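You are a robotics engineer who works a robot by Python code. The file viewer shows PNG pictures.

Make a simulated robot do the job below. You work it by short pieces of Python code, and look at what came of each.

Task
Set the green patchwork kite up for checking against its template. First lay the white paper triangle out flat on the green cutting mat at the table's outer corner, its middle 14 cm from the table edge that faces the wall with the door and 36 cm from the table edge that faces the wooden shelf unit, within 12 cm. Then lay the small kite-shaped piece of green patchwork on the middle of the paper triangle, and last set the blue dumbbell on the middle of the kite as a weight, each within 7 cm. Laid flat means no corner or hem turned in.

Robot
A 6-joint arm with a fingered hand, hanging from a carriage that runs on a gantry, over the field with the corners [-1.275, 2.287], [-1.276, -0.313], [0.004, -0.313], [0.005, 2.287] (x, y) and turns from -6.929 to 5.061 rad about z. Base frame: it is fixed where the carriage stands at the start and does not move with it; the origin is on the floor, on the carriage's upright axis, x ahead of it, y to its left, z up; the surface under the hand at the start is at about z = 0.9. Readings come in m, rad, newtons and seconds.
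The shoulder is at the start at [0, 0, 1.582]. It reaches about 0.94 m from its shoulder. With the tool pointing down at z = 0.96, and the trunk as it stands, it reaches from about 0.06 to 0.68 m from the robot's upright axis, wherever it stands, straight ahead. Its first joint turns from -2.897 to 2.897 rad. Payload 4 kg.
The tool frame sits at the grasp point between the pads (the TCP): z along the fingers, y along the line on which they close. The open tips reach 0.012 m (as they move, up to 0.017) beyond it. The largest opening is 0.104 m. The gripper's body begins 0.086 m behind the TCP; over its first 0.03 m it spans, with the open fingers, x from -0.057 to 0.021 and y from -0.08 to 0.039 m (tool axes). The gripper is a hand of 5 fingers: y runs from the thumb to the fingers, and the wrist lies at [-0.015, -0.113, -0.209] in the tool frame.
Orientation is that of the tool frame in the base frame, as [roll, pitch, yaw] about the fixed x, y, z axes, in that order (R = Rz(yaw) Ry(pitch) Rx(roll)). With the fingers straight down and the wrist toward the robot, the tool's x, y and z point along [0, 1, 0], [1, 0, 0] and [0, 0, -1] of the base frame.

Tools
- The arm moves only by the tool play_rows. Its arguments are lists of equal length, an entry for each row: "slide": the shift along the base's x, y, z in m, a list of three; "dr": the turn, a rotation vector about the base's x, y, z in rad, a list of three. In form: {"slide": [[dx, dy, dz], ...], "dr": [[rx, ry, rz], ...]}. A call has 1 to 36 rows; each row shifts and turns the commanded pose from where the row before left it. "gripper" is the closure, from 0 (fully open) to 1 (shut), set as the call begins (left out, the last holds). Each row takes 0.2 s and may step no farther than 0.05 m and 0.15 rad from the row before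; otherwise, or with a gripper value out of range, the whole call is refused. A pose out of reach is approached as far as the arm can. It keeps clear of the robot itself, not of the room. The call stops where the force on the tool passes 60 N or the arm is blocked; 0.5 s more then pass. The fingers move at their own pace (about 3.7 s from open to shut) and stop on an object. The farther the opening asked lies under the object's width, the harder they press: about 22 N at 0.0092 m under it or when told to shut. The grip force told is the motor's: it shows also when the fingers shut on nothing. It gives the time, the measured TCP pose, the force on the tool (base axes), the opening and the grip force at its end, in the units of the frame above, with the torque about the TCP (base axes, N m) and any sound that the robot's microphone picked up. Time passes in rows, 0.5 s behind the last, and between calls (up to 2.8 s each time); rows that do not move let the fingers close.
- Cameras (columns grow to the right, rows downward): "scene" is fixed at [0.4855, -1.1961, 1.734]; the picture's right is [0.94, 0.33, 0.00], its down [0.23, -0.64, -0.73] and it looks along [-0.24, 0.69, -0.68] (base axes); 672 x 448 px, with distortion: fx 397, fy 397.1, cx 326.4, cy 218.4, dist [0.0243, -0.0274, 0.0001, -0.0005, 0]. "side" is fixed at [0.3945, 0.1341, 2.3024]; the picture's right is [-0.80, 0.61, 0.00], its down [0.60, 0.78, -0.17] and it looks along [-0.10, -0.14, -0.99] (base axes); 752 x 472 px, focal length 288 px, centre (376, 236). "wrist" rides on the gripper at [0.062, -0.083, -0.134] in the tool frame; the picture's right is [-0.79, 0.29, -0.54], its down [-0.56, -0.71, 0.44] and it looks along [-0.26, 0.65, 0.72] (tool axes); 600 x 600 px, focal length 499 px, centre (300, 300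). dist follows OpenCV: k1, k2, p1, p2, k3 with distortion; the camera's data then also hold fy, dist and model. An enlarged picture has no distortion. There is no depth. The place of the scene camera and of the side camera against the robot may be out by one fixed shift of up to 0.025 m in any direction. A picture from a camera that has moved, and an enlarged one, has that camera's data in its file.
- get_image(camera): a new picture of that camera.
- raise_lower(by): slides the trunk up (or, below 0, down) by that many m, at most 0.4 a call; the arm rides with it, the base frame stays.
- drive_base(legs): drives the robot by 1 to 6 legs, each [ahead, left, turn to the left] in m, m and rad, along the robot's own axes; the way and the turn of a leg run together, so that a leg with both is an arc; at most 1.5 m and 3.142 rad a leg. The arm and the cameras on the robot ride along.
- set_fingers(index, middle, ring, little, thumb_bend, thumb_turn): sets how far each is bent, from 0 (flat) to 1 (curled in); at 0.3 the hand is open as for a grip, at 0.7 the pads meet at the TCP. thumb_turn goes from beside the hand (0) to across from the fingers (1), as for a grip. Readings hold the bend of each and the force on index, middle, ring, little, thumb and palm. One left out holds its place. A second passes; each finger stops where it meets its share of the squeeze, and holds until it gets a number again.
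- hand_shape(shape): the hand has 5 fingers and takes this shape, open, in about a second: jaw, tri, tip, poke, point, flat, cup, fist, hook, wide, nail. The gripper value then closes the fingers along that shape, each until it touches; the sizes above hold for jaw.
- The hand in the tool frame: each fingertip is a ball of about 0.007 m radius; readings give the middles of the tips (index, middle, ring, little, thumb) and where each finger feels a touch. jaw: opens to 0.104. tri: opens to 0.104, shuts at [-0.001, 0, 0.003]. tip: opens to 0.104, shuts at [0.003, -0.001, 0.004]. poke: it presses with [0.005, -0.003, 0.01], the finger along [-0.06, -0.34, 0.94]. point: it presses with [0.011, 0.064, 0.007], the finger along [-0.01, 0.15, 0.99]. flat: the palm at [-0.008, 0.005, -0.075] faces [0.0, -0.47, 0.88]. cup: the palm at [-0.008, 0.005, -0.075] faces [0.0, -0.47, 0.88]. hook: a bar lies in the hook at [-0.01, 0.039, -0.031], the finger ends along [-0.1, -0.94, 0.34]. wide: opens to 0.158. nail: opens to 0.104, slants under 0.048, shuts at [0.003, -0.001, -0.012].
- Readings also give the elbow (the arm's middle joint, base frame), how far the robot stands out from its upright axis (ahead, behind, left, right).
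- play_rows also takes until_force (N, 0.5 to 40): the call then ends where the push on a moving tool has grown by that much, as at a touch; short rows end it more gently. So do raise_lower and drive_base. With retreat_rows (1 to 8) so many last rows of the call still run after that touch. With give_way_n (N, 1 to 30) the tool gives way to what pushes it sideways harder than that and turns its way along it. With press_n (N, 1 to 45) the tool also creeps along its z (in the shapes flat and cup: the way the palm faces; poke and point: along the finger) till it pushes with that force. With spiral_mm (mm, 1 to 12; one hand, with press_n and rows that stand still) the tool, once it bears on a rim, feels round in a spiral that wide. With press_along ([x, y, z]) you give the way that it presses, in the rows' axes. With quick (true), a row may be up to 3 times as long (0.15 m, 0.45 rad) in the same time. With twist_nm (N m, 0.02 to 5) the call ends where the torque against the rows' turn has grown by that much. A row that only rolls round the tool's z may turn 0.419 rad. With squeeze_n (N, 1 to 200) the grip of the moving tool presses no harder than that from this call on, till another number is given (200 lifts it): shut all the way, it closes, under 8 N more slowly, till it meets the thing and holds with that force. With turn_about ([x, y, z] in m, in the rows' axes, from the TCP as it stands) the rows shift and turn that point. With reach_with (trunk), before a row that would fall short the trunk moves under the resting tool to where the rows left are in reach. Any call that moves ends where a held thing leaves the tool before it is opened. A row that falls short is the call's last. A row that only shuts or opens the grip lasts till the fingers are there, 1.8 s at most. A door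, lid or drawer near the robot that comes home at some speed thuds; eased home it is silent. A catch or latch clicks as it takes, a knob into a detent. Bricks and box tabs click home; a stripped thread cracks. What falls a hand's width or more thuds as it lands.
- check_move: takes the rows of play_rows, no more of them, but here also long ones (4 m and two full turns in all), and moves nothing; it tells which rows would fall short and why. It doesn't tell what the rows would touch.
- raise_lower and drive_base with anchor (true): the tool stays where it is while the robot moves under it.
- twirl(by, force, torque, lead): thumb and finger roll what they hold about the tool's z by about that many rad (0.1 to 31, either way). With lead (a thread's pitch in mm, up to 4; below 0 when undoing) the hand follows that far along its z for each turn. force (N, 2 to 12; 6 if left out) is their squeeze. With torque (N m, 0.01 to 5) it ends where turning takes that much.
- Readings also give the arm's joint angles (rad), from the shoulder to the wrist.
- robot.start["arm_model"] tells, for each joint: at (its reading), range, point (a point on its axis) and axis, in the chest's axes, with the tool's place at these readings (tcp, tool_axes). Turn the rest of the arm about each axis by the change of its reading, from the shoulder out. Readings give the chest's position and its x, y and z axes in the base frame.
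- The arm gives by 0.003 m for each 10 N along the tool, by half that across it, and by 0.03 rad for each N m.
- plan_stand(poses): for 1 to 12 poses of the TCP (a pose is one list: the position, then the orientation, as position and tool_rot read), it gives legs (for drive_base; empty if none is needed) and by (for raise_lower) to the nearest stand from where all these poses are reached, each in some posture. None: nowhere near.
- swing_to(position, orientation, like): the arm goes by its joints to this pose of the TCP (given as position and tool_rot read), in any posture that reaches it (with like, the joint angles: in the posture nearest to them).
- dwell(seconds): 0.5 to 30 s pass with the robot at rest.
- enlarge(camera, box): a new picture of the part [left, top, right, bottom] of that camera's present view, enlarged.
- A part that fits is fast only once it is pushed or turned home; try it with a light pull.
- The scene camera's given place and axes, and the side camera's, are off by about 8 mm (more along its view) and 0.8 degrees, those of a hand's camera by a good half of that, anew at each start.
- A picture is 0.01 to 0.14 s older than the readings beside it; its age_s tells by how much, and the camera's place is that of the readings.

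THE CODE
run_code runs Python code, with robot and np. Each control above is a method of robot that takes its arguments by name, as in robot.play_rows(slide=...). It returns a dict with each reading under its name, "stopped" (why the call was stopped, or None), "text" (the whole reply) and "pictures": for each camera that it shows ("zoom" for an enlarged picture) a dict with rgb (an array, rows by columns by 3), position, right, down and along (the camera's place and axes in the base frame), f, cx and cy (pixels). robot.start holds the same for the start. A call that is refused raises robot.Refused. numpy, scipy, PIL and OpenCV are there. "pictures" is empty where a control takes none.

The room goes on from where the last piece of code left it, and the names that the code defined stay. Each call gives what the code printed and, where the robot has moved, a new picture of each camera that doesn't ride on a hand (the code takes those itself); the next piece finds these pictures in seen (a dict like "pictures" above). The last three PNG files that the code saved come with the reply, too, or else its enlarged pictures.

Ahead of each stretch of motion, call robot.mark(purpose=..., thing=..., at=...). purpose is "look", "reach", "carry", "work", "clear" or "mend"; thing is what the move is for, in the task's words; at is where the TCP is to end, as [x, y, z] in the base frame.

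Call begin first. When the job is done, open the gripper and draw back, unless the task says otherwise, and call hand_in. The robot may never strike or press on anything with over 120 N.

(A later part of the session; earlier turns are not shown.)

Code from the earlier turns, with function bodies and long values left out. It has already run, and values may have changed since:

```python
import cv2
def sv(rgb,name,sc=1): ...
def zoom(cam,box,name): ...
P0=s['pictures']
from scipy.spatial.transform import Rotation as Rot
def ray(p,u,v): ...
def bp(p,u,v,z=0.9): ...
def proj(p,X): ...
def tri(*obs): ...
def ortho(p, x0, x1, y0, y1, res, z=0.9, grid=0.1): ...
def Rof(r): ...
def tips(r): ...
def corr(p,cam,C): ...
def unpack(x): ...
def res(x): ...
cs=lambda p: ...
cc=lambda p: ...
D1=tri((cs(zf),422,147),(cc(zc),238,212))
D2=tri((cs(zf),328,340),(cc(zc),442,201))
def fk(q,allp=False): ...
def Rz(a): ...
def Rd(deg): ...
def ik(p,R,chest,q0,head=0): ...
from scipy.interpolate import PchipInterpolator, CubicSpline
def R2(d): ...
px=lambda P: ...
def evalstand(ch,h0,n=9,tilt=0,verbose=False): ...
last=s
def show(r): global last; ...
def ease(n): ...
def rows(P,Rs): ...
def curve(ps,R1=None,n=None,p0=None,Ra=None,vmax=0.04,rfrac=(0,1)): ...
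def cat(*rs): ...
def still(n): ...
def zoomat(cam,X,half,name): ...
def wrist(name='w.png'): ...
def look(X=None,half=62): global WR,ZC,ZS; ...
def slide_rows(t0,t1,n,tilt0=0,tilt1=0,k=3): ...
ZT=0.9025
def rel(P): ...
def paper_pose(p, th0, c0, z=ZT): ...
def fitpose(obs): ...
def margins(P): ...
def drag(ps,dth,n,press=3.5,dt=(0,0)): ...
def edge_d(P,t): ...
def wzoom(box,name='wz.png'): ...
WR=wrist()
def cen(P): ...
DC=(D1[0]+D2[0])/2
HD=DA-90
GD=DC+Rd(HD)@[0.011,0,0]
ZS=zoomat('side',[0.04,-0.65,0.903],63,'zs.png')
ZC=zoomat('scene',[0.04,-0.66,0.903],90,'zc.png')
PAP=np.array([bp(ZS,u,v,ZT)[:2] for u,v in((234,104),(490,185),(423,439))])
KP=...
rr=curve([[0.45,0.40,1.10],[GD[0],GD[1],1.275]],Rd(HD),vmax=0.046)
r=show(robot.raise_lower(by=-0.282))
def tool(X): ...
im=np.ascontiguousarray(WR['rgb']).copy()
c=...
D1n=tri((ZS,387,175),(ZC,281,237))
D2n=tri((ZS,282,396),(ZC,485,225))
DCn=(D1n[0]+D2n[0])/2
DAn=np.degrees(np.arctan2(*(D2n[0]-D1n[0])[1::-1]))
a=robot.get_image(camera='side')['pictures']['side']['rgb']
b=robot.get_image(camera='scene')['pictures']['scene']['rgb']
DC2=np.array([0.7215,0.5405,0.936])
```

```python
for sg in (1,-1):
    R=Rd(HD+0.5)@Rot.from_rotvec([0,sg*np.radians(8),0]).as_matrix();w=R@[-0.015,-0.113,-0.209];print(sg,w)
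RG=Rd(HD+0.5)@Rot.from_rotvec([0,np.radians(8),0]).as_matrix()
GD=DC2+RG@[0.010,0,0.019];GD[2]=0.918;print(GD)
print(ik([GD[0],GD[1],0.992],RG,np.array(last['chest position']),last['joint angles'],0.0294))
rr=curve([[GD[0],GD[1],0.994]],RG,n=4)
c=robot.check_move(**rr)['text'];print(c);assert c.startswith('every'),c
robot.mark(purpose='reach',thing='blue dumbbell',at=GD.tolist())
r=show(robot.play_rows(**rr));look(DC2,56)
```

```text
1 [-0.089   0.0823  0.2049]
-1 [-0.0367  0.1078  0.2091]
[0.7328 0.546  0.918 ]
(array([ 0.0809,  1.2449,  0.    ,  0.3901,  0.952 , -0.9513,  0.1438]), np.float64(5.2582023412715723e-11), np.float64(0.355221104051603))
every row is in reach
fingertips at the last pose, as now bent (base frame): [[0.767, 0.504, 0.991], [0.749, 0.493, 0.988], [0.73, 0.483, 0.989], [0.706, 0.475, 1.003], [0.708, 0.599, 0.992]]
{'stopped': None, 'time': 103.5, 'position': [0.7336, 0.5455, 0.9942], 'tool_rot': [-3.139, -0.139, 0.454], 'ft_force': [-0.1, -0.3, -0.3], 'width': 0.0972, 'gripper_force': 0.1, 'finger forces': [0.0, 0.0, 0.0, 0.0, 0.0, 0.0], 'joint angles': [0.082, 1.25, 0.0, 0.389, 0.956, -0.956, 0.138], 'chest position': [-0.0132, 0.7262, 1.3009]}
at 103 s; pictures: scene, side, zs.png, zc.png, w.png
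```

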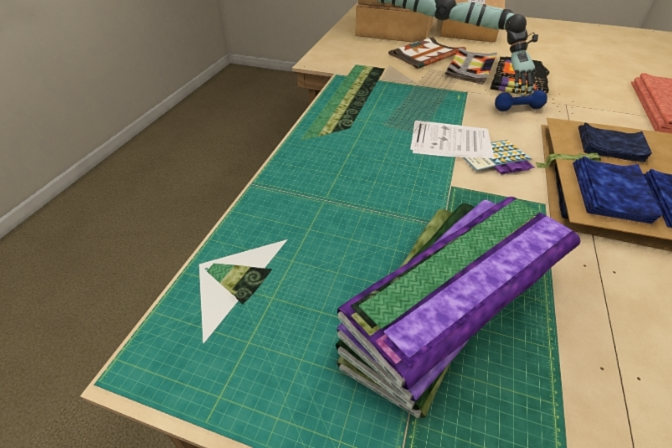

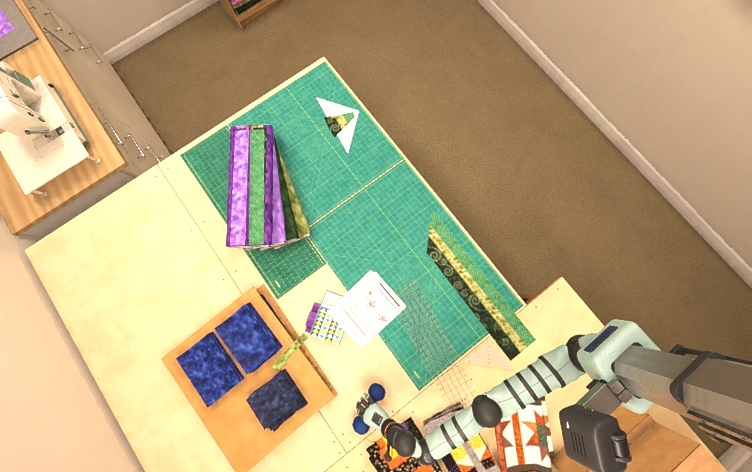

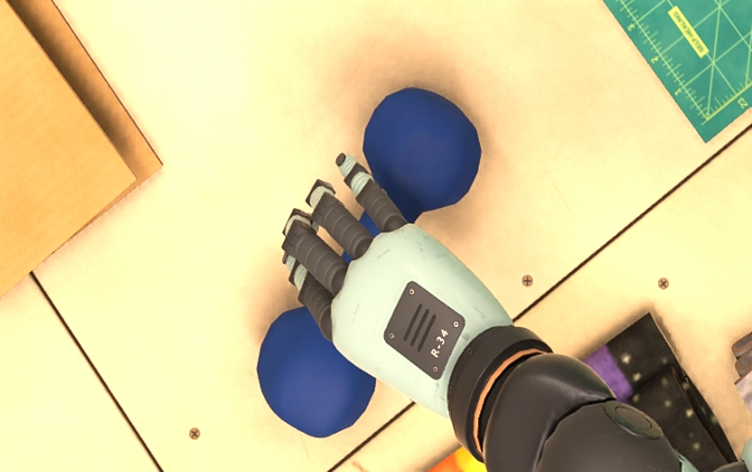

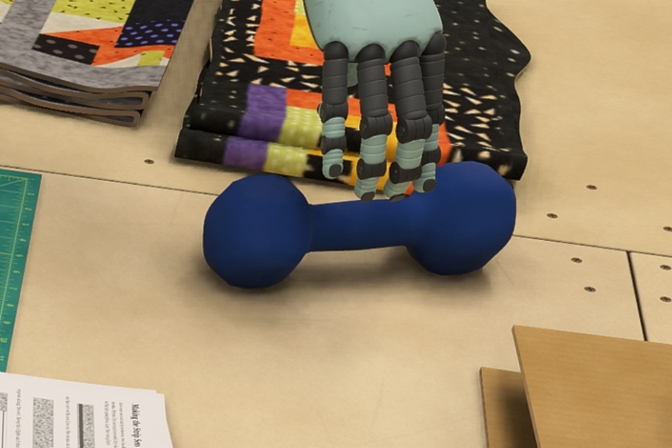

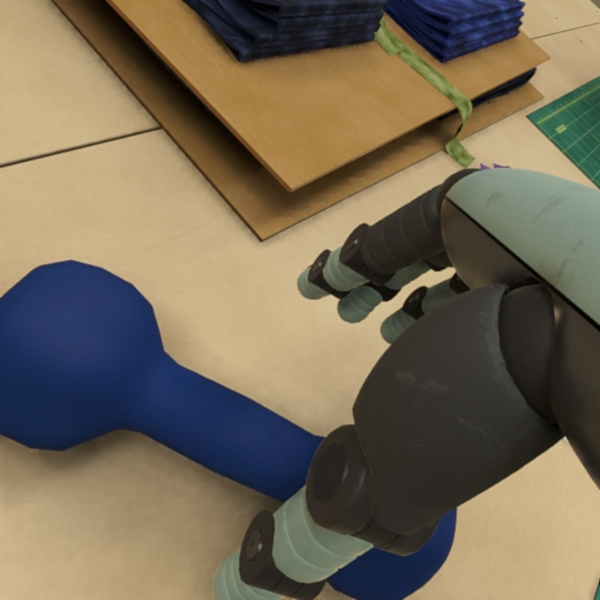

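```python
D1m=tri((ZS,422,149),(ZC,257,231));D2m=tri((ZS,317,372),(ZC,461,218));print(D1m,D2m,D1m[0]-D1n[0],D2m[0]-D2n[0])
H=[bp(WR,u,v,0.937) for u,v in((178,365),(143,434),(322,437),(281,501))];print(H,bp(WR,66,355,0.937))
def blue(p):
    im=p['rgb'].astype(int);return (im[...,2]>im[...,0]+25)&(im[...,2]>im[...,1]+18)
m0=blue(ZC).copy()
look(DC2,56);print(np.argwhere(m0[170:]).mean(0),np.argwhere(blue(ZC)[170:]).mean(0))
```

```text
(array([0.6684, 0.5132, 0.9377]), [np.float64(0.00024253851898077907), np.float64(0.00024253851898076433)]) (array([0.8016, 0.5794, 0.9375]), [np.float64(0.0005618788624156073), np.float64(0.0005618788624156257)]) [ 0.0224  0.0032 -0.0003] [ 0.0228  0.004  -0.0001]
[array([0.7815, 0.5459, 0.937 ]), array([0.7654, 0.5759, 0.937 ]), array([0.7154, 0.5119, 0.937 ]), array([0.7085, 0.5476, 0.937 ])] [0.81   0.5812 0.937 ]
[ 51.2013 356.2495] [ 51.1759 356.2392]
at 103 s; pictures: zs.png, zc.png, w.png
```

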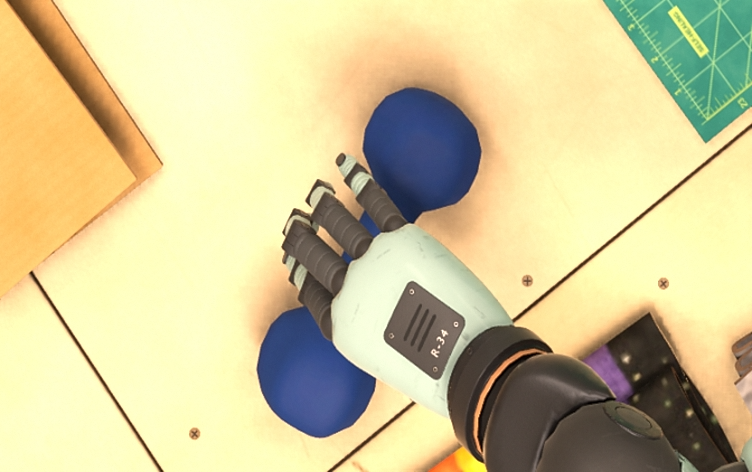

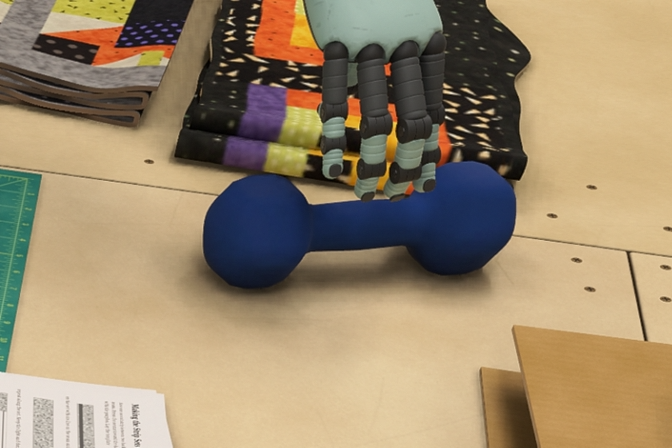

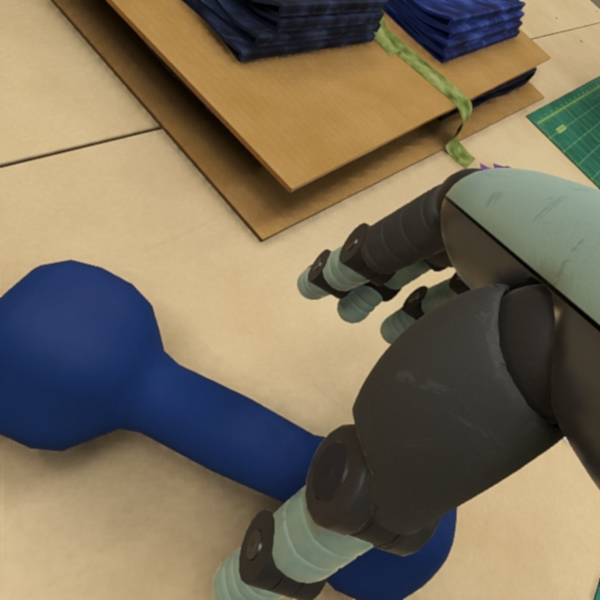

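```python
DC2=np.array([0.742,0.5455,0.937])
RG=Rd(26.4-90)@Rot.from_rotvec([0,np.radians(8.5),0]).as_matrix()
GD=DC2+RG@[0.009,0,0.019];GD[2]=0.918;print(GD)
robot.mark(purpose='reach',thing='blue dumbbell',at=GD.tolist())
r=show(robot.drive_base(legs=[[0.017,0.005,0]]));print(r['text'][-400:],r['robot x, y, heading'])
look(DC2,56)
print(ik([GD[0],GD[1],0.99],RG,np.array(last['chest position']),last['joint angles'],0.0294))
```

```text
[0.7525 0.5507 0.918 ]
{'stopped': None, 'time': 104.4, 'position': [0.7476, 0.5522, 0.9934], 'tool_rot': [-3.138, -0.138, 0.456], 'ft_force': [-0.8, -0.1, 0.3], 'width': 0.0972, 'gripper_force': 0.1, 'finger forces': [0.0, 0.0, 0.0, 0.0, 0.1, 0.0], 'joint angles': [0.082, 1.25, 0.0, 0.386, 0.949, -0.955, 0.141], 'chest position': [0.0009, 0.732, 1.3005]}
0543, 0.0526, -0.0172], [-0.0004, -0.0573, 0.0022]]
joint angles: [0.082, 1.25, 0.0, 0.386, 0.949, -0.955, 0.141]
elbow: [0.368, 0.7121, 1.2158]
trunk travel left (down, up): [-0.251, 0.347]
robot x, y, heading: [0.0019, 0.7325, 0.033]
stands out: [0.784, 0.094, 0.094, 0.284]
chest position: [0.0009, 0.732, 1.3005]
chest axes: [[0.9996, 0.0294, 0.0001], [-0.0294, 0.9996, 0.0], [-0.0001, 0.0, 1.0]] [0.0019, 0.7325, 0.033]
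(array([ 0.088 ,  1.2571,  0.    ,  0.3544,  0.8992, -0.9365,  0.1915]), np.float64(1.7621464056892039e-13), np.float64(0.31944106678404854))
at 104 s; pictures: scene, side, zs.png, zc.png, w.png
```

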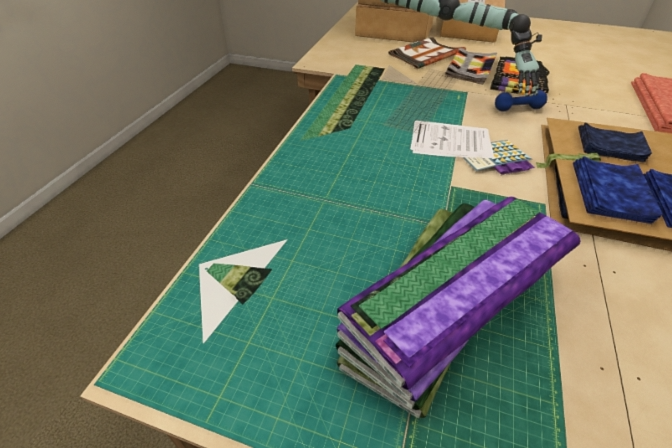

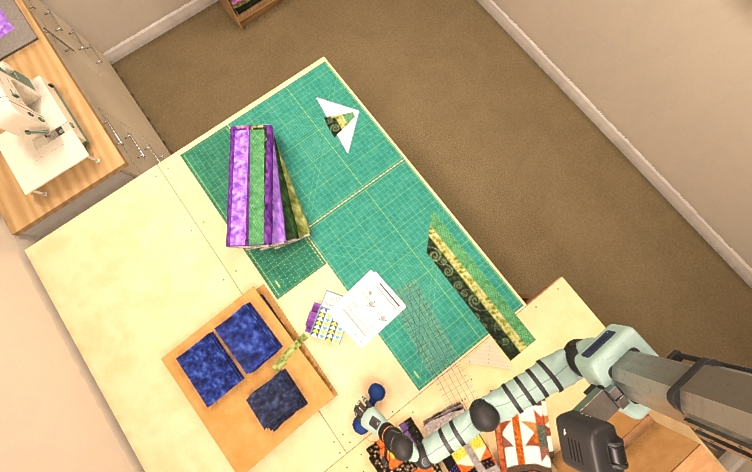

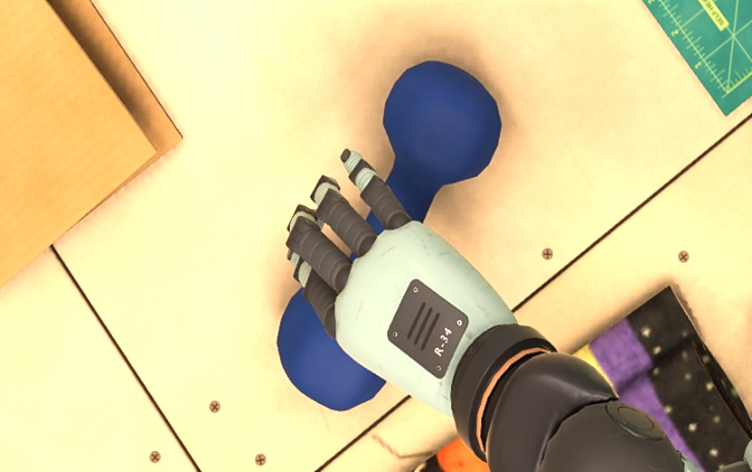

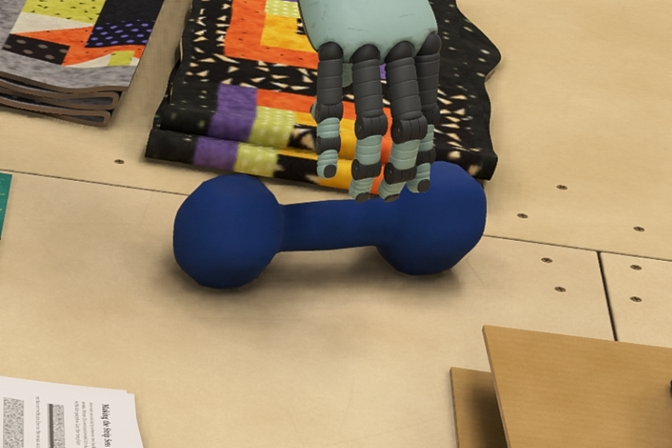

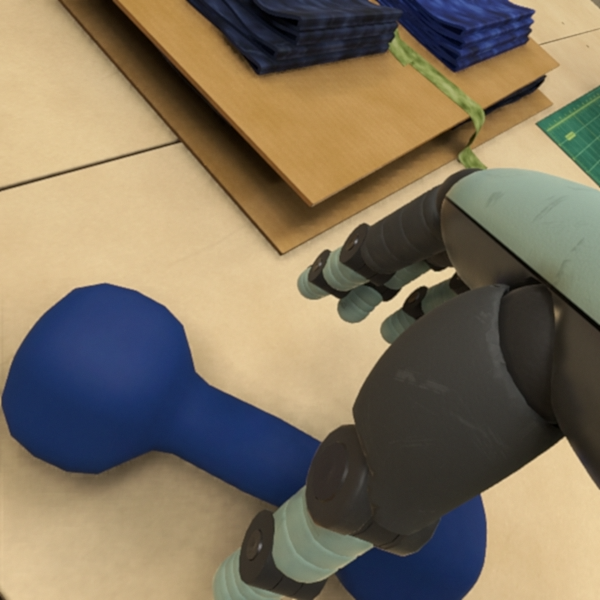

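```python
print(bp(WR,99,378,0.937),[bp(WR,u,v,0.937) for u,v in((208,384),(172,453),(319,441),(277,506))])
r=show(robot.raise_lower(by=-0.068,until_force=6))
if r['stopped'] is None:
    rr=curve([GD],RG,n=3);c=robot.check_move(**rr)['text'];print(c)
    if c.startswith('every'): r=show(robot.play_rows(**rr,until_force=5))
print(tips(r));look(DC2,56)
```

```text
[0.809  0.5815 0.937 ] [array([0.7813, 0.5457, 0.937 ]), array([0.7669, 0.5766, 0.937 ]), array([0.7298, 0.5201, 0.937 ]), array([0.723 , 0.5557, 0.937 ])]
{'stopped': None, 'time': 109.1, 'position': [0.7472, 0.5512, 0.9259], 'tool_rot': [-3.138, -0.141, 0.451], 'ft_force': [-0.2, 0.4, -0.4], 'width': 0.0972, 'gripper_force': 0.1, 'finger forces': [0.0, 0.1, 0.0, 0.0, 0.0, 0.0], 'joint angles': [0.082, 1.244, 0.0, 0.391, 0.951, -0.955, 0.141], 'chest position': [0.0008, 0.7339, 1.2338]}
every row is in reach
fingertips at the last pose, as now bent (base frame): [[0.787, 0.508, 0.915], [0.77, 0.497, 0.912], [0.751, 0.486, 0.913], [0.727, 0.479, 0.926], [0.728, 0.602, 0.915]]
{'stopped': None, 'time': 110.2, 'position': [0.7521, 0.5518, 0.9179], 'tool_rot': [-3.139, -0.147, 0.461], 'ft_force': [-0.1, 0.4, -1.1], 'width': 0.0972, 'gripper_force': 0.0, 'finger forces': [0.1, 0.1, 0.1, 0.1, 0.0, 0.0], 'joint angles': [0.089, 1.248, 0.0, 0.354, 0.888, -0.934, 0.201], 'chest position': [0.0007, 0.7339, 1.2338]}
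[[0.7861 0.5086 0.9154]
 [0.7685 0.4984 0.912 ]
 [0.7494 0.4868 0.9134]
 [0.7252 0.4796 0.9268]
 [0.7265 0.6031 0.9158]]
at 110 s; pictures: scene, side, zs.png, zc.png, w.png
```

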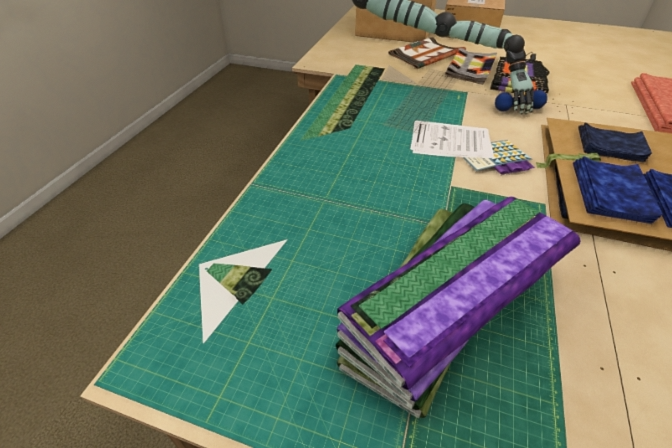

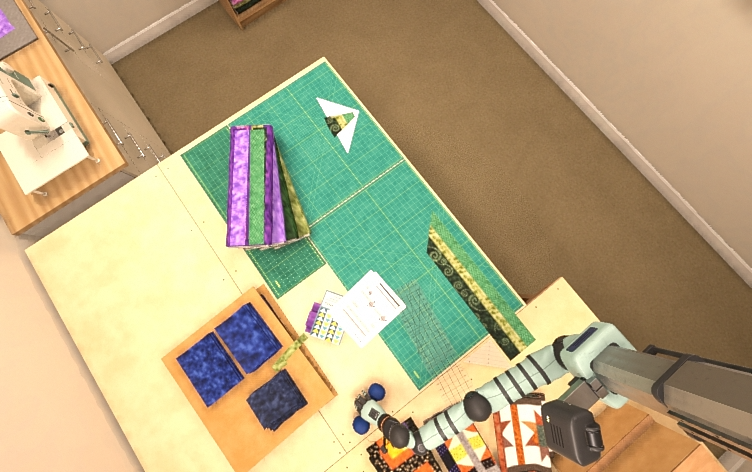

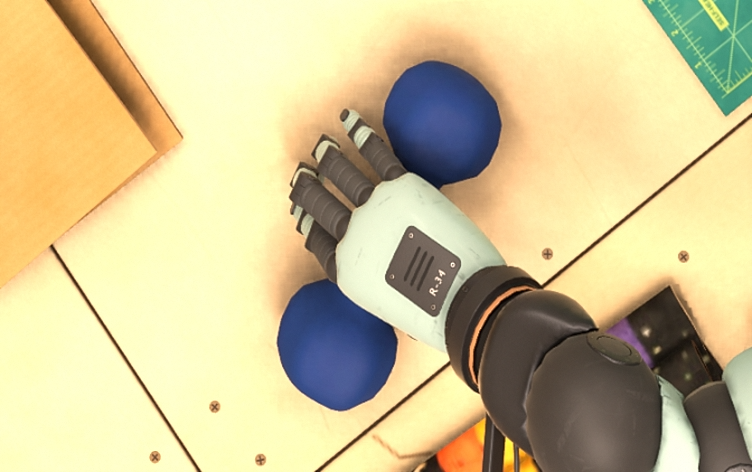

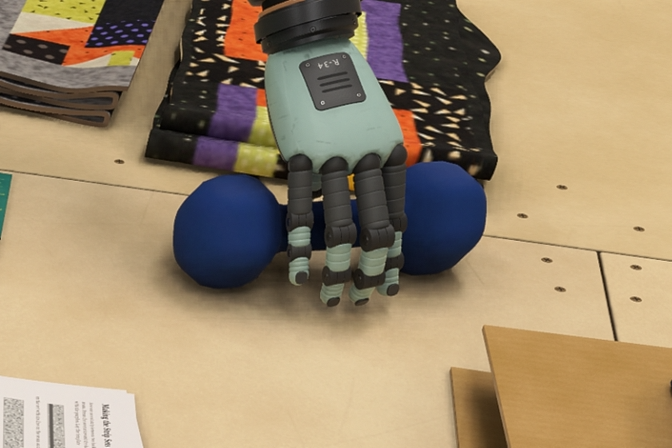

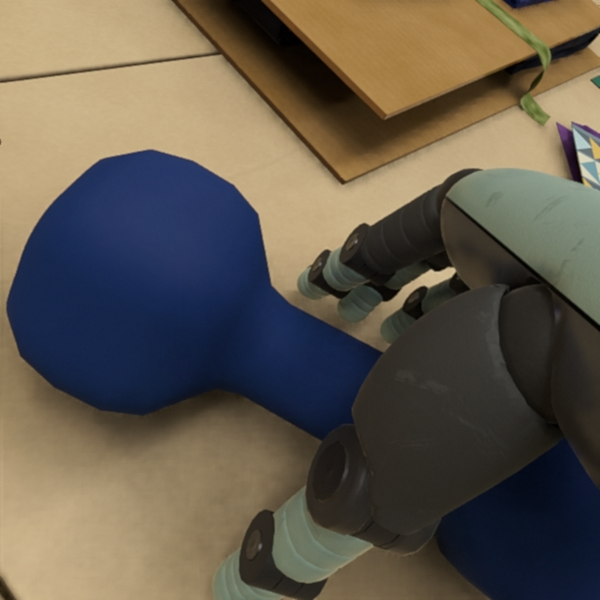

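```python
print(bp(WR,141,281,0.937),tool(bp(WR,141,281,0.937)))
r=show(robot.play_rows(**still(6),gripper=1.0));print(r['text']);look(DC2,56)
```

```text
[0.8112 0.5798 0.937 ] [ 0.0674  0.0012 -0.0093]
{'stopped': None, 'time': 115.5, 'position': [0.7537, 0.551, 0.9168], 'tool_rot': [3.14, -0.149, 0.464], 'ft_force': [1.0, 0.0, -2.1], 'width': 0.0092, 'gripper_force': 21.9, 'finger forces': [14.9, 2.9, 3.2, 1.7, 25.0, 0.1], 'joint angles': [0.091, 1.243, 0.0, 0.361, 0.885, -0.932, 0.202], 'chest position': [0.0004, 0.7342, 1.2337]}
time: 115.5
position: [0.7537, 0.551, 0.9168]
tool_rot: [3.14, -0.149, 0.464]
ft_force: [1.0, 0.0, -2.1]
mean force: [0.23, -0.23, 0.09]
moment: [-0.05, -0.1, 0.04]
width: 0.0092
gripper_force: 21.9
shape: jaw
bend: [0.67, 0.71, 0.7, 0.63, 0.65, 1.0]
finger forces: [14.9, 2.9, 3.2, 1.7, 25.0, 0.1]
fingertips: [[0.0058, 0.0112, 0.0041], [-0.0104, 0.0054, 0.0028], [-0.0256, 0.0063, 0.0008], [-0.0466, 0.0176, -0.0121], [0.0003, -0.012, 0.0013]]
touch: [[0.0087, 0.0167, -0.013], [-0.0095, 0.0081, -0.0062], [-0.0276, 0.011, -0.0096], [-0.0464, 0.0151, -0.0176], [-0.0003, -0.0132, -0.0113]]
joint angles: [0.091, 1.243, 0.0, 0.361, 0.885, -0.932, 0.202]
elbow: [0.3703, 0.7093, 1.1479]
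joints allow a turn about the tool's z of: [0.0, -0.524]
trunk travel left (down, up): [-0.183, 0.415]
robot x, y, heading: [0.0019, 0.7325, 0.033]
stands out: [0.774, 0.094, 0.094, 0.263]
chest position: [0.0004, 0.7342, 1.2337]
chest axes: [[0.9996, 0.0294, -0.0004], [-0.0294, 0.9996, 0.0002], [0.0004, -0.0002, 1.0]]
at 116 s; pictures: scene, side, zs.png, zc.png, w.png
```

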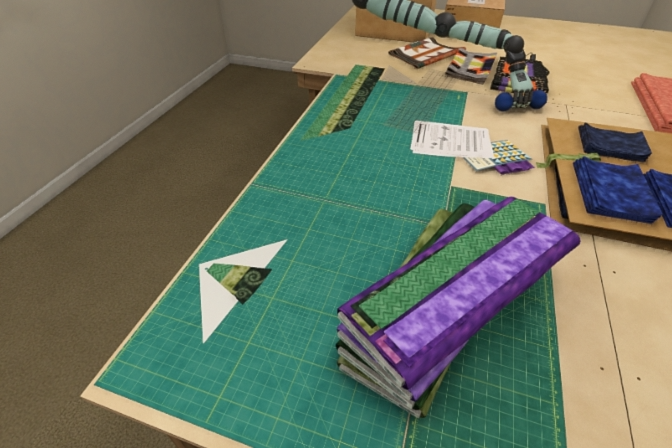

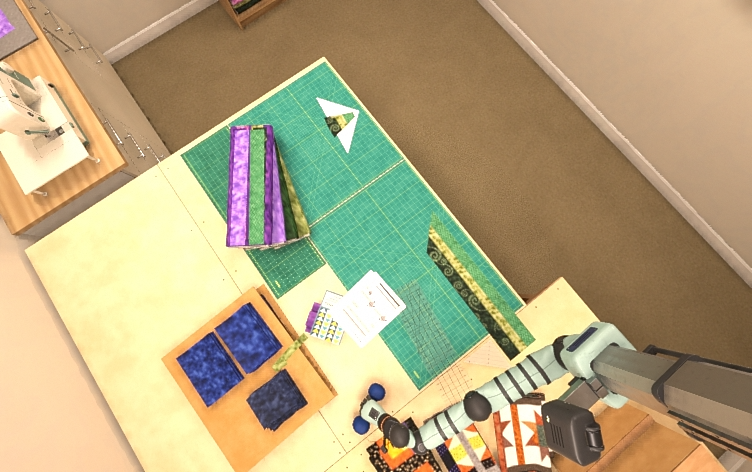

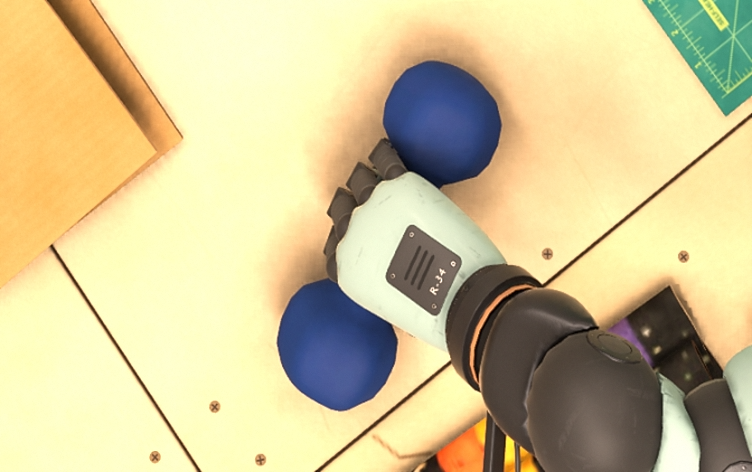

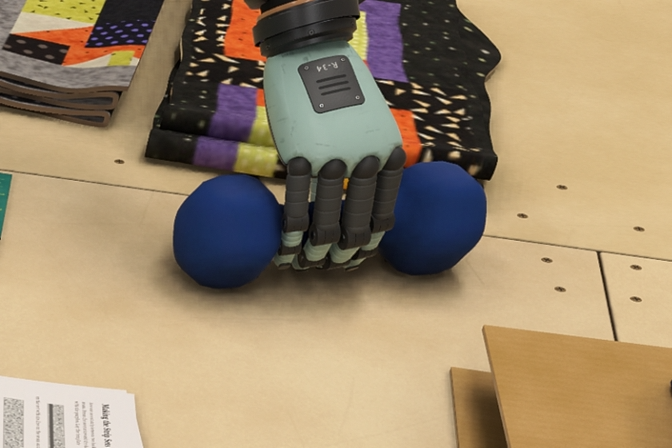

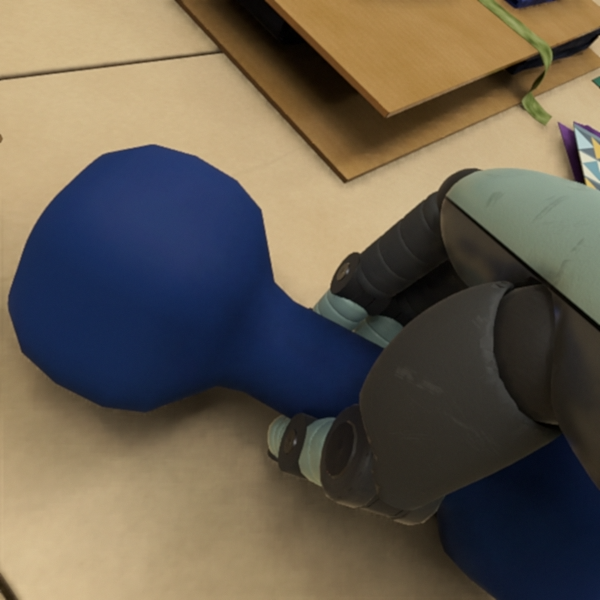

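```python
RGm=Rof(last);ZG=last['position'][2];W_grip=WR
far_t=tool(bp(WR,142,277,0.937));print(far_t)
def poly_d(P,t):
    c=P.mean(0);d=[]
    for i in range(len(P)):
        e=P[(i+1)%len(P)]-P[i];n=np.array([e[1],-e[0]])/np.linalg.norm(e);n*=np.sign(n@(c-P[i]));d.append(n@(t-P[i]))
    return min(d)
for ang in (-6,5,12,16,20):
    u=np.array([np.cos(np.radians(ang)),np.sin(np.radians(ang))])*0.074
    b=max((min(poly_d(KP,np.array([x,y])+u),poly_d(KP,np.array([x,y])-u)),x,y) for x in np.arange(0.03,0.055,0.001) for y in np.arange(-0.655,-0.61,0.001))
    print(ang,np.round(b,4),np.linalg.norm(b[1:]-cen(KP)[0]))
RP=Rz(np.radians(16-26.4))@RGm
for cz in (1.385,1.43):
    q=np.array(last['joint angles'])
    for p in ([0.753,-0.183,cz-0.317],[0.58,-0.37,1.05],[0.33,-0.52,1.02],[0.055,-0.58,1.0],[0.055,-0.58,0.92]):
        q,e,m=ik(p,RP,np.array([0,0,cz]),q,0.03);print(cz,p,q.round(2),round(e,3),round(fk(q,True)[2][3][2]+cz,3))
robot.mark(purpose='carry',thing='blue dumbbell',at=[0.054,-0.621,0.921])
r=show(robot.raise_lower(by=0.03));print(r['moment'],r.get('touch'));look(DC2,56)
```

```text
[ 0.0663 -0.0008 -0.0105]
-6 [ 0.0005  0.04   -0.634 ] 0.017569370636562377
5 [ 0.0028  0.043  -0.617 ] 0.029939379706404815
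12 [ 0.0055  0.043  -0.617 ] 0.029939379706404815
16 [ 0.0073  0.042  -0.624 ] 0.024012860465982507
20 [ 0.0069  0.045  -0.623 ] 0.023623038703968705
1.385 [0.753, -0.183, 1.068] [ 0.07  1.38  0.    0.06  0.88 -0.82  0.45] 0.013 1.349
1.385 [0.58, -0.37, 1.05] [ 0.39  0.89  0.    1.12  1.38 -1.14 -0.5 ] 0.0 1.178
1.385 [0.33, -0.52, 1.02] [ 0.91  0.62  0.    1.56  1.32 -1.43 -0.9 ] 0.0 1.102
1.385 [0.055, -0.58, 1.0] [ 1.47  0.61  0.    1.59  1.47 -1.77 -1.51] 0.015 1.099
1.385 [0.055, -0.58, 0.92] [ 1.45  0.55  0.    1.56  1.47 -1.72 -1.5 ] 0.066 1.084
1.43 [0.753, -0.183, 1.113] [ 0.07  1.38  0.    0.06  0.88 -0.82  0.45] 0.013 1.394
1.43 [0.58, -0.37, 1.05] [ 0.4   0.81  0.    1.11  1.18 -1.12 -0.29] 0.0 1.197
1.43 [0.33, -0.52, 1.02] [ 0.99  0.45  0.    1.61  0.48 -1.39 -0.12] 0.0 1.108
1.43 [0.055, -0.58, 1.0] [ 1.46  0.57  0.    1.57  1.47 -1.74 -1.51] 0.043 1.135
1.43 [0.055, -0.58, 0.92] [ 1.43  0.52  0.    1.54  1.47 -1.69 -1.5 ] 0.096 1.122
{'stopped': None, 'time': 116.6, 'position': [0.7496, 0.551, 0.9467], 'tool_rot': [-3.138, -0.147, 0.464], 'ft_force': [-0.7, -1.2, -18.9], 'width': 0.0089, 'gripper_force': 22.0, 'finger forces': [17.0, 4.8, 3.6, 2.3, 25.1, 0.1], 'joint angles': [0.089, 1.243, 0.0, 0.375, 0.901, -0.942, 0.185], 'chest position': [-0.0005, 0.732, 1.2617]}
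[0.17, -0.21, 0.02] [[0.0088, 0.0176, -0.012], [-0.0097, 0.0085, -0.0048], [-0.0262, 0.011, -0.0087], [-0.047, 0.015, -0.0155], [0.0002, -0.0134, -0.0108]]
at 117 s; pictures: scene, side, zs.png, zc.png, w.png
```

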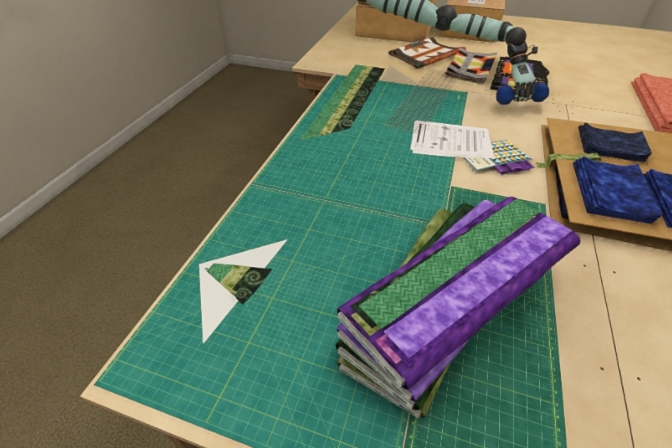

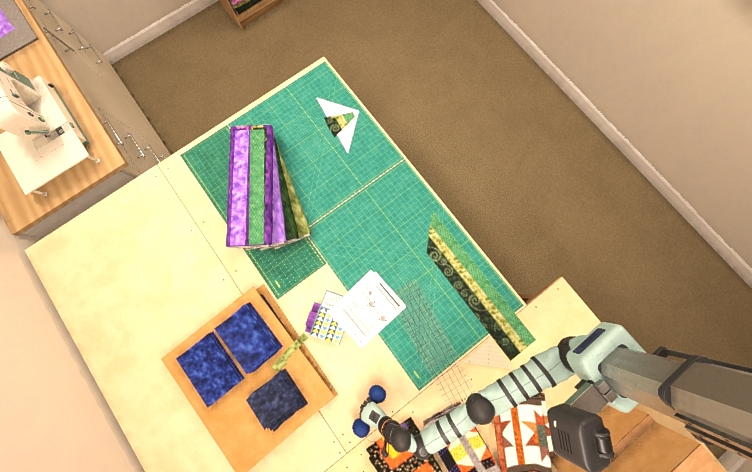

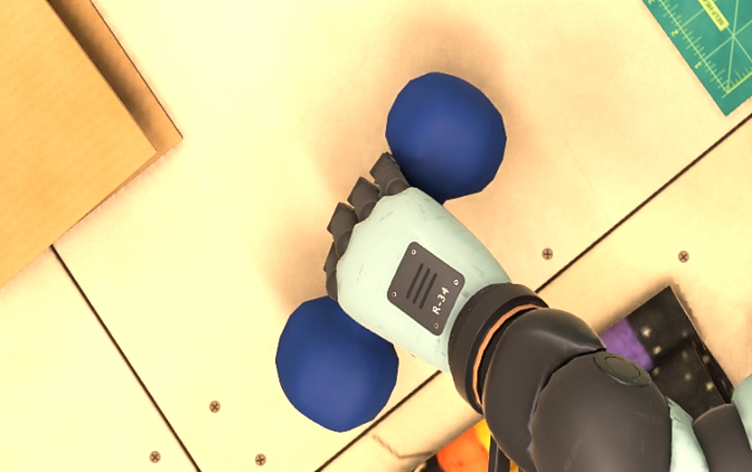

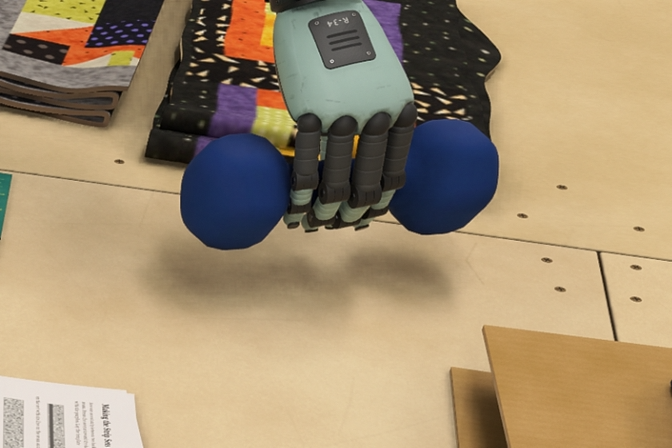

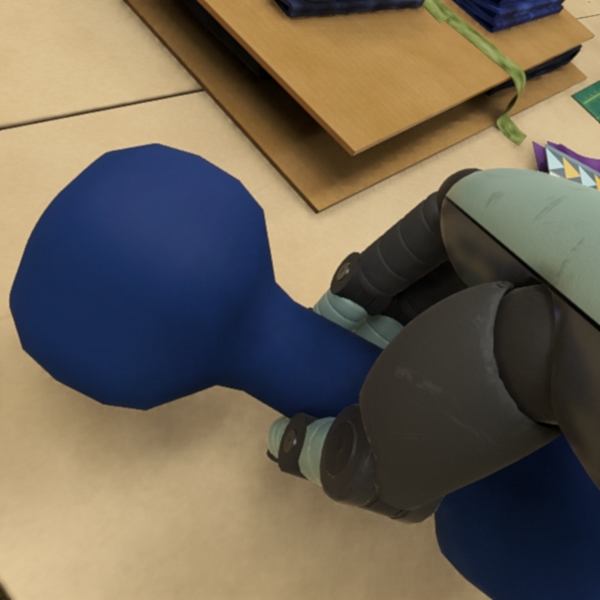

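```python
for cz,ry in ((1.46,-0.63),(1.50,-0.60),(1.54,-0.55)):
    q=np.array(last['joint angles']);z0=cz-0.315
    K=np.array([[0.75,-0.181,z0],[0.45,-0.42,0.55*1.0+0.45*z0],[0.055,ry,0.99]]);f=PchipInterpolator([0,0.47,1],K);o=[]
    for t in np.linspace(0,1,9):
        q,e,m=ik(f(t),Rz(np.radians(-10*t))@RGm,np.array([0,0,cz]),q,0.03);o.append((*q[3:6].round(2).tolist(),round(float(e),3)))
    q,e,m=ik([0.055,ry,0.918],RP,np.array([0,0,cz]),q,0.03);o.append((*q[3:6].round(2).tolist(),round(float(e),3)))
    q,e,m=ik([0.055,ry+0.04,1.06],RP,np.array([0,0,cz]),q,0.03);o.append((*q[3:6].round(2).tolist(),round(float(e),3)))
    print(cz,o)
```

```text
1.46 [(0.39, 0.91, -0.94, 0.0), (0.92, 1.19, -1.09, 0.0), (1.21, 1.32, -1.17, 0.0), (1.42, 1.33, -1.24, 0.0), (1.57, 1.17, -1.33, 0.0), (1.7, 0.29, -1.41, 0.0), (1.61, -0.72, -1.32, 0.0), (1.46, -0.88, -1.2, 0.0), (1.23, -0.88, -1.08, 0.0), (1.06, -0.61, -0.92, 0.0), (1.46, -1.47, -1.17, 0.001)]
1.5 [(0.39, 0.91, -0.94, 0.0), (0.92, 1.16, -1.08, 0.0), (1.21, 1.24, -1.16, 0.0), (1.41, 1.19, -1.24, 0.0), (1.57, 0.92, -1.31, 0.0), (1.67, 0.17, -1.34, 0.0), (1.62, -0.49, -1.26, 0.0), (1.49, -0.73, -1.15, 0.0), (1.29, -0.81, -1.04, 0.0), (1.09, -0.57, -0.87, 0.0), (1.55, -1.37, -1.16, 0.0)]
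1.54 [(0.39, 0.91, -0.94, 0.0), (0.91, 1.12, -1.08, 0.0), (1.19, 1.15, -1.16, 0.0), (1.4, 1.03, -1.22, 0.0), (1.56, 0.73, -1.27, 0.0), (1.65, 0.16, -1.27, 0.0), (1.63, -0.34, -1.2, 0.0), (1.54, -0.62, -1.1, 0.0), (1.4, -0.77, -1.01, 0.0), (1.18, -0.55, -0.82, 0.0), (1.68, -1.3, -1.14, 0.0)]
at 117 s; pictures: none, as the robot has not moved
```

```python
r=show(robot.raise_lower(by=0.248));assert r['stopped'] is None
by=last['chest position'][1];z0=last['position'][2]
rr=curve([[0.45,by-0.42,1.10],[0.054,by-0.585,0.985]],RP,n=30)
c=robot.check_move(**rr)['text'];assert c.startswith('every'),c
r=show(robot.play_rows(**rr));print(r.get('touch'),r['robot x, y, heading'])
assert r['stopped'] is None and r['ft_force'][2]<-15
hd=r['robot x, y, heading'][2];d=Rz(-hd)@[-0.002,-0.618-r['position'][1],0]
r=show(robot.drive_base(legs=[[float(d[0]),float(d[1]),0]]));print(r.get('touch'),r['robot x, y, heading'],r['moment'])
look([0.04,-0.63,0.94],85)
```

```text
{'stopped': None, 'time': 120.8, 'position': [0.752, 0.5513, 1.197], 'tool_rot': [-3.141, -0.146, 0.463], 'ft_force': [0.6, 0.7, -17.4], 'width': 0.0089, 'gripper_force': 22.0, 'finger forces': [17.0, 4.7, 3.7, 2.2, 24.9, 0.0], 'joint angles': [0.089, 1.251, 0.0, 0.365, 0.902, -0.939, 0.183], 'chest position': [0.0005, 0.7341, 1.5081]}
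{'stopped': None, 'time': 127.7, 'position': [0.0547, 0.1489, 0.9846], 'tool_rot': [3.137, -0.15, 0.287], 'ft_force': [0.5, 0.2, -17.9], 'width': 0.0089, 'gripper_force': 22.4, 'finger forces': [16.9, 4.8, 4.0, 2.1, 24.9, 0.1], 'joint angles': [1.763, 0.405, 0.0, 1.328, -0.796, -1.026, 0.429], 'chest position': [0.0015, 0.7327, 1.5087]}
[[0.0082, 0.0169, -0.0116], [-0.0092, 0.0088, -0.0052], [-0.0264, 0.0113, -0.0096], [-0.0471, 0.0149, -0.017], [-0.0002, -0.0139, -0.0113]] [0.0019, 0.7325, 0.033]
{'stopped': None, 'time': 131.9, 'position': [0.0509, -0.6052, 0.9833], 'tool_rot': [3.137, -0.15, 0.287], 'ft_force': [0.6, -0.1, -16.7], 'width': 0.0089, 'gripper_force': 22.0, 'finger forces': [16.8, 4.7, 4.1, 2.2, 24.8, 0.0], 'joint angles': [1.763, 0.405, 0.0, 1.328, -0.796, -1.026, 0.429], 'chest position': [-0.0033, -0.0209, 1.5078]}
[[0.0079, 0.0172, -0.012], [-0.0092, 0.0091, -0.0051], [-0.0266, 0.0105, -0.0086], [-0.0467, 0.014, -0.0169], [0.0002, -0.0139, -0.0104]] [-0.008, -0.0211, 0.031] [0.09, -0.22, 0.0]
at 132 s; pictures: scene, side, zs.png, zc.png, w.png
```

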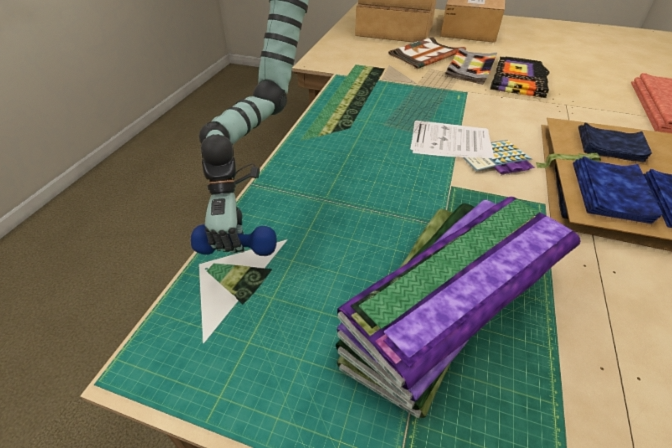

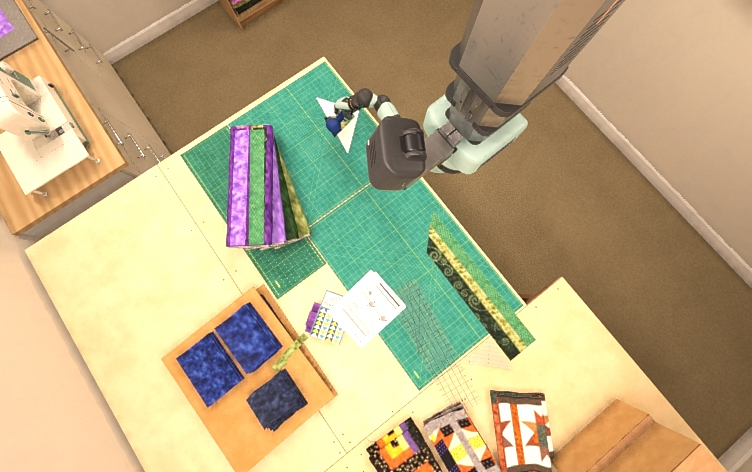

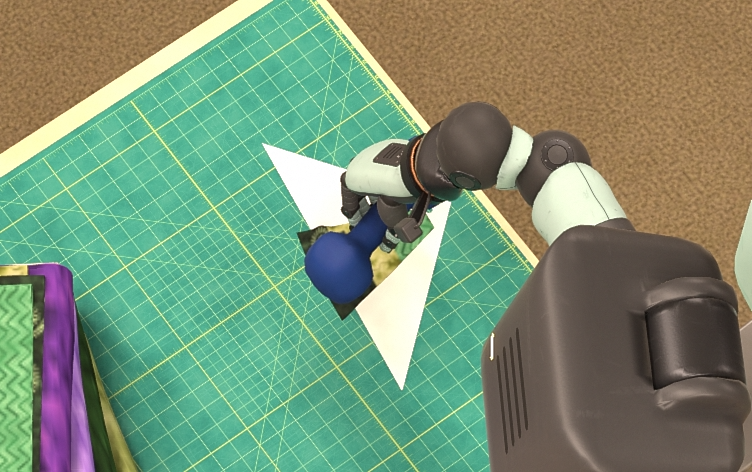

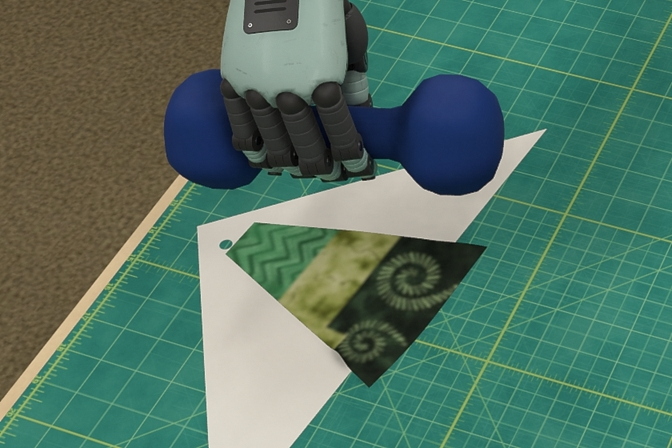

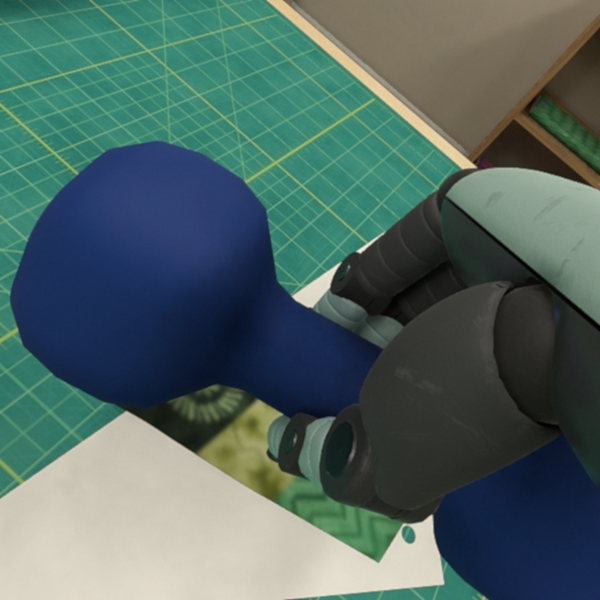

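```python
F,e=tri((ZS,339,267),(ZC,450,134));N=bp(ZC,221,129,F[2]);print(F,e,N,np.linalg.norm(F-N),np.degrees(np.arctan2(*(F-N)[1::-1])),(F+N)/2)
Fk=np.array(last['position'])+Rof(last)@far_t;print('kin',Fk,'wrist K3',bp(WR,380,562,ZT),KP[3],'B',bp(WR,443,584,ZT),PAP[1])
print(tri((ZS,339,267),(ZC,450,134),(WR,144,274)))
```

```text
[ 0.1098 -0.5884  1.0072] [np.float64(0.0004009501789335929), np.float64(0.00040095017893355115)] [-0.0274 -0.631   1.0072] 0.14373135738385492 17.246412263844782 [ 0.0412 -0.6097  1.0072]
kin [ 0.112  -0.5863  1.0036] wrist K3 [-0.0319 -0.6227  0.9025] [-0.0334 -0.6211] B [-0.0656 -0.6367  0.9025] [-0.0683 -0.6361]
(array([ 0.1112, -0.5877,  1.0081]), [np.float64(0.0007469946279612977), np.float64(0.0018745360791830785), np.float64(0.002430929913291254)])
at 132 s; pictures: none, as the robot has not moved
```

```python
p=np.array(last['position']);g=p+[0.002,-0.0155,0];g[2]=0.929
robot.mark(purpose='carry',thing='blue dumbbell',at=[float(g[0]),float(g[1]),0.919])
r=show(robot.play_rows(**curve([g],None,n=6)))
r=show(robot.play_rows(slide=[[0,0,-0.0015]]*13,dr=[[0,0,0]]*13,until_force=13));print(r['moment'],tips(r))
look([0.04,-0.63,0.92],80)
```

```text
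{'stopped': None, 'time': 133.6, 'position': [0.0536, -0.6199, 0.9308], 'tool_rot': [3.137, -0.15, 0.289], 'ft_force': [0.3, -0.2, -18.4], 'width': 0.0089, 'gripper_force': 21.7, 'finger forces': [16.9, 4.7, 4.1, 2.1, 24.9, 0.0], 'joint angles': [1.73, 0.433, 0.0, 1.11, -0.588, -0.881, 0.215], 'chest position': [-0.0033, -0.0212, 1.5078]}
{'stopped': "stopped in row 12: the force on the tool changed by as much as was asked; the commanded pose now lies on the row's line, as far along as the tool got", 'time': 136.5, 'position': [0.0543, -0.6198, 0.9192], 'tool_rot': [3.136, -0.144, 0.291], 'ft_force': [0.2, -0.7, -15.4], 'width': 0.0087, 'gripper_force': 22.1, 'finger forces': [16.9, 4.7, 3.4, 1.4, 25.0, 0.0], 'joint angles': [1.723, 0.433, 0.0, 1.07, -0.553, -0.848, 0.176], 'chest position': [-0.0032, -0.0214, 1.5077]}
[0.05, -0.06, 0.03] [[ 0.0636 -0.6287  0.916 ]
 [ 0.0461 -0.627   0.9155]
 [ 0.0313 -0.6336  0.9156]
 [ 0.013  -0.6498  0.9239]
 [ 0.0513 -0.6082  0.9179]]
at 137 s; pictures: scene, side, zs.png, zc.png, w.png
```

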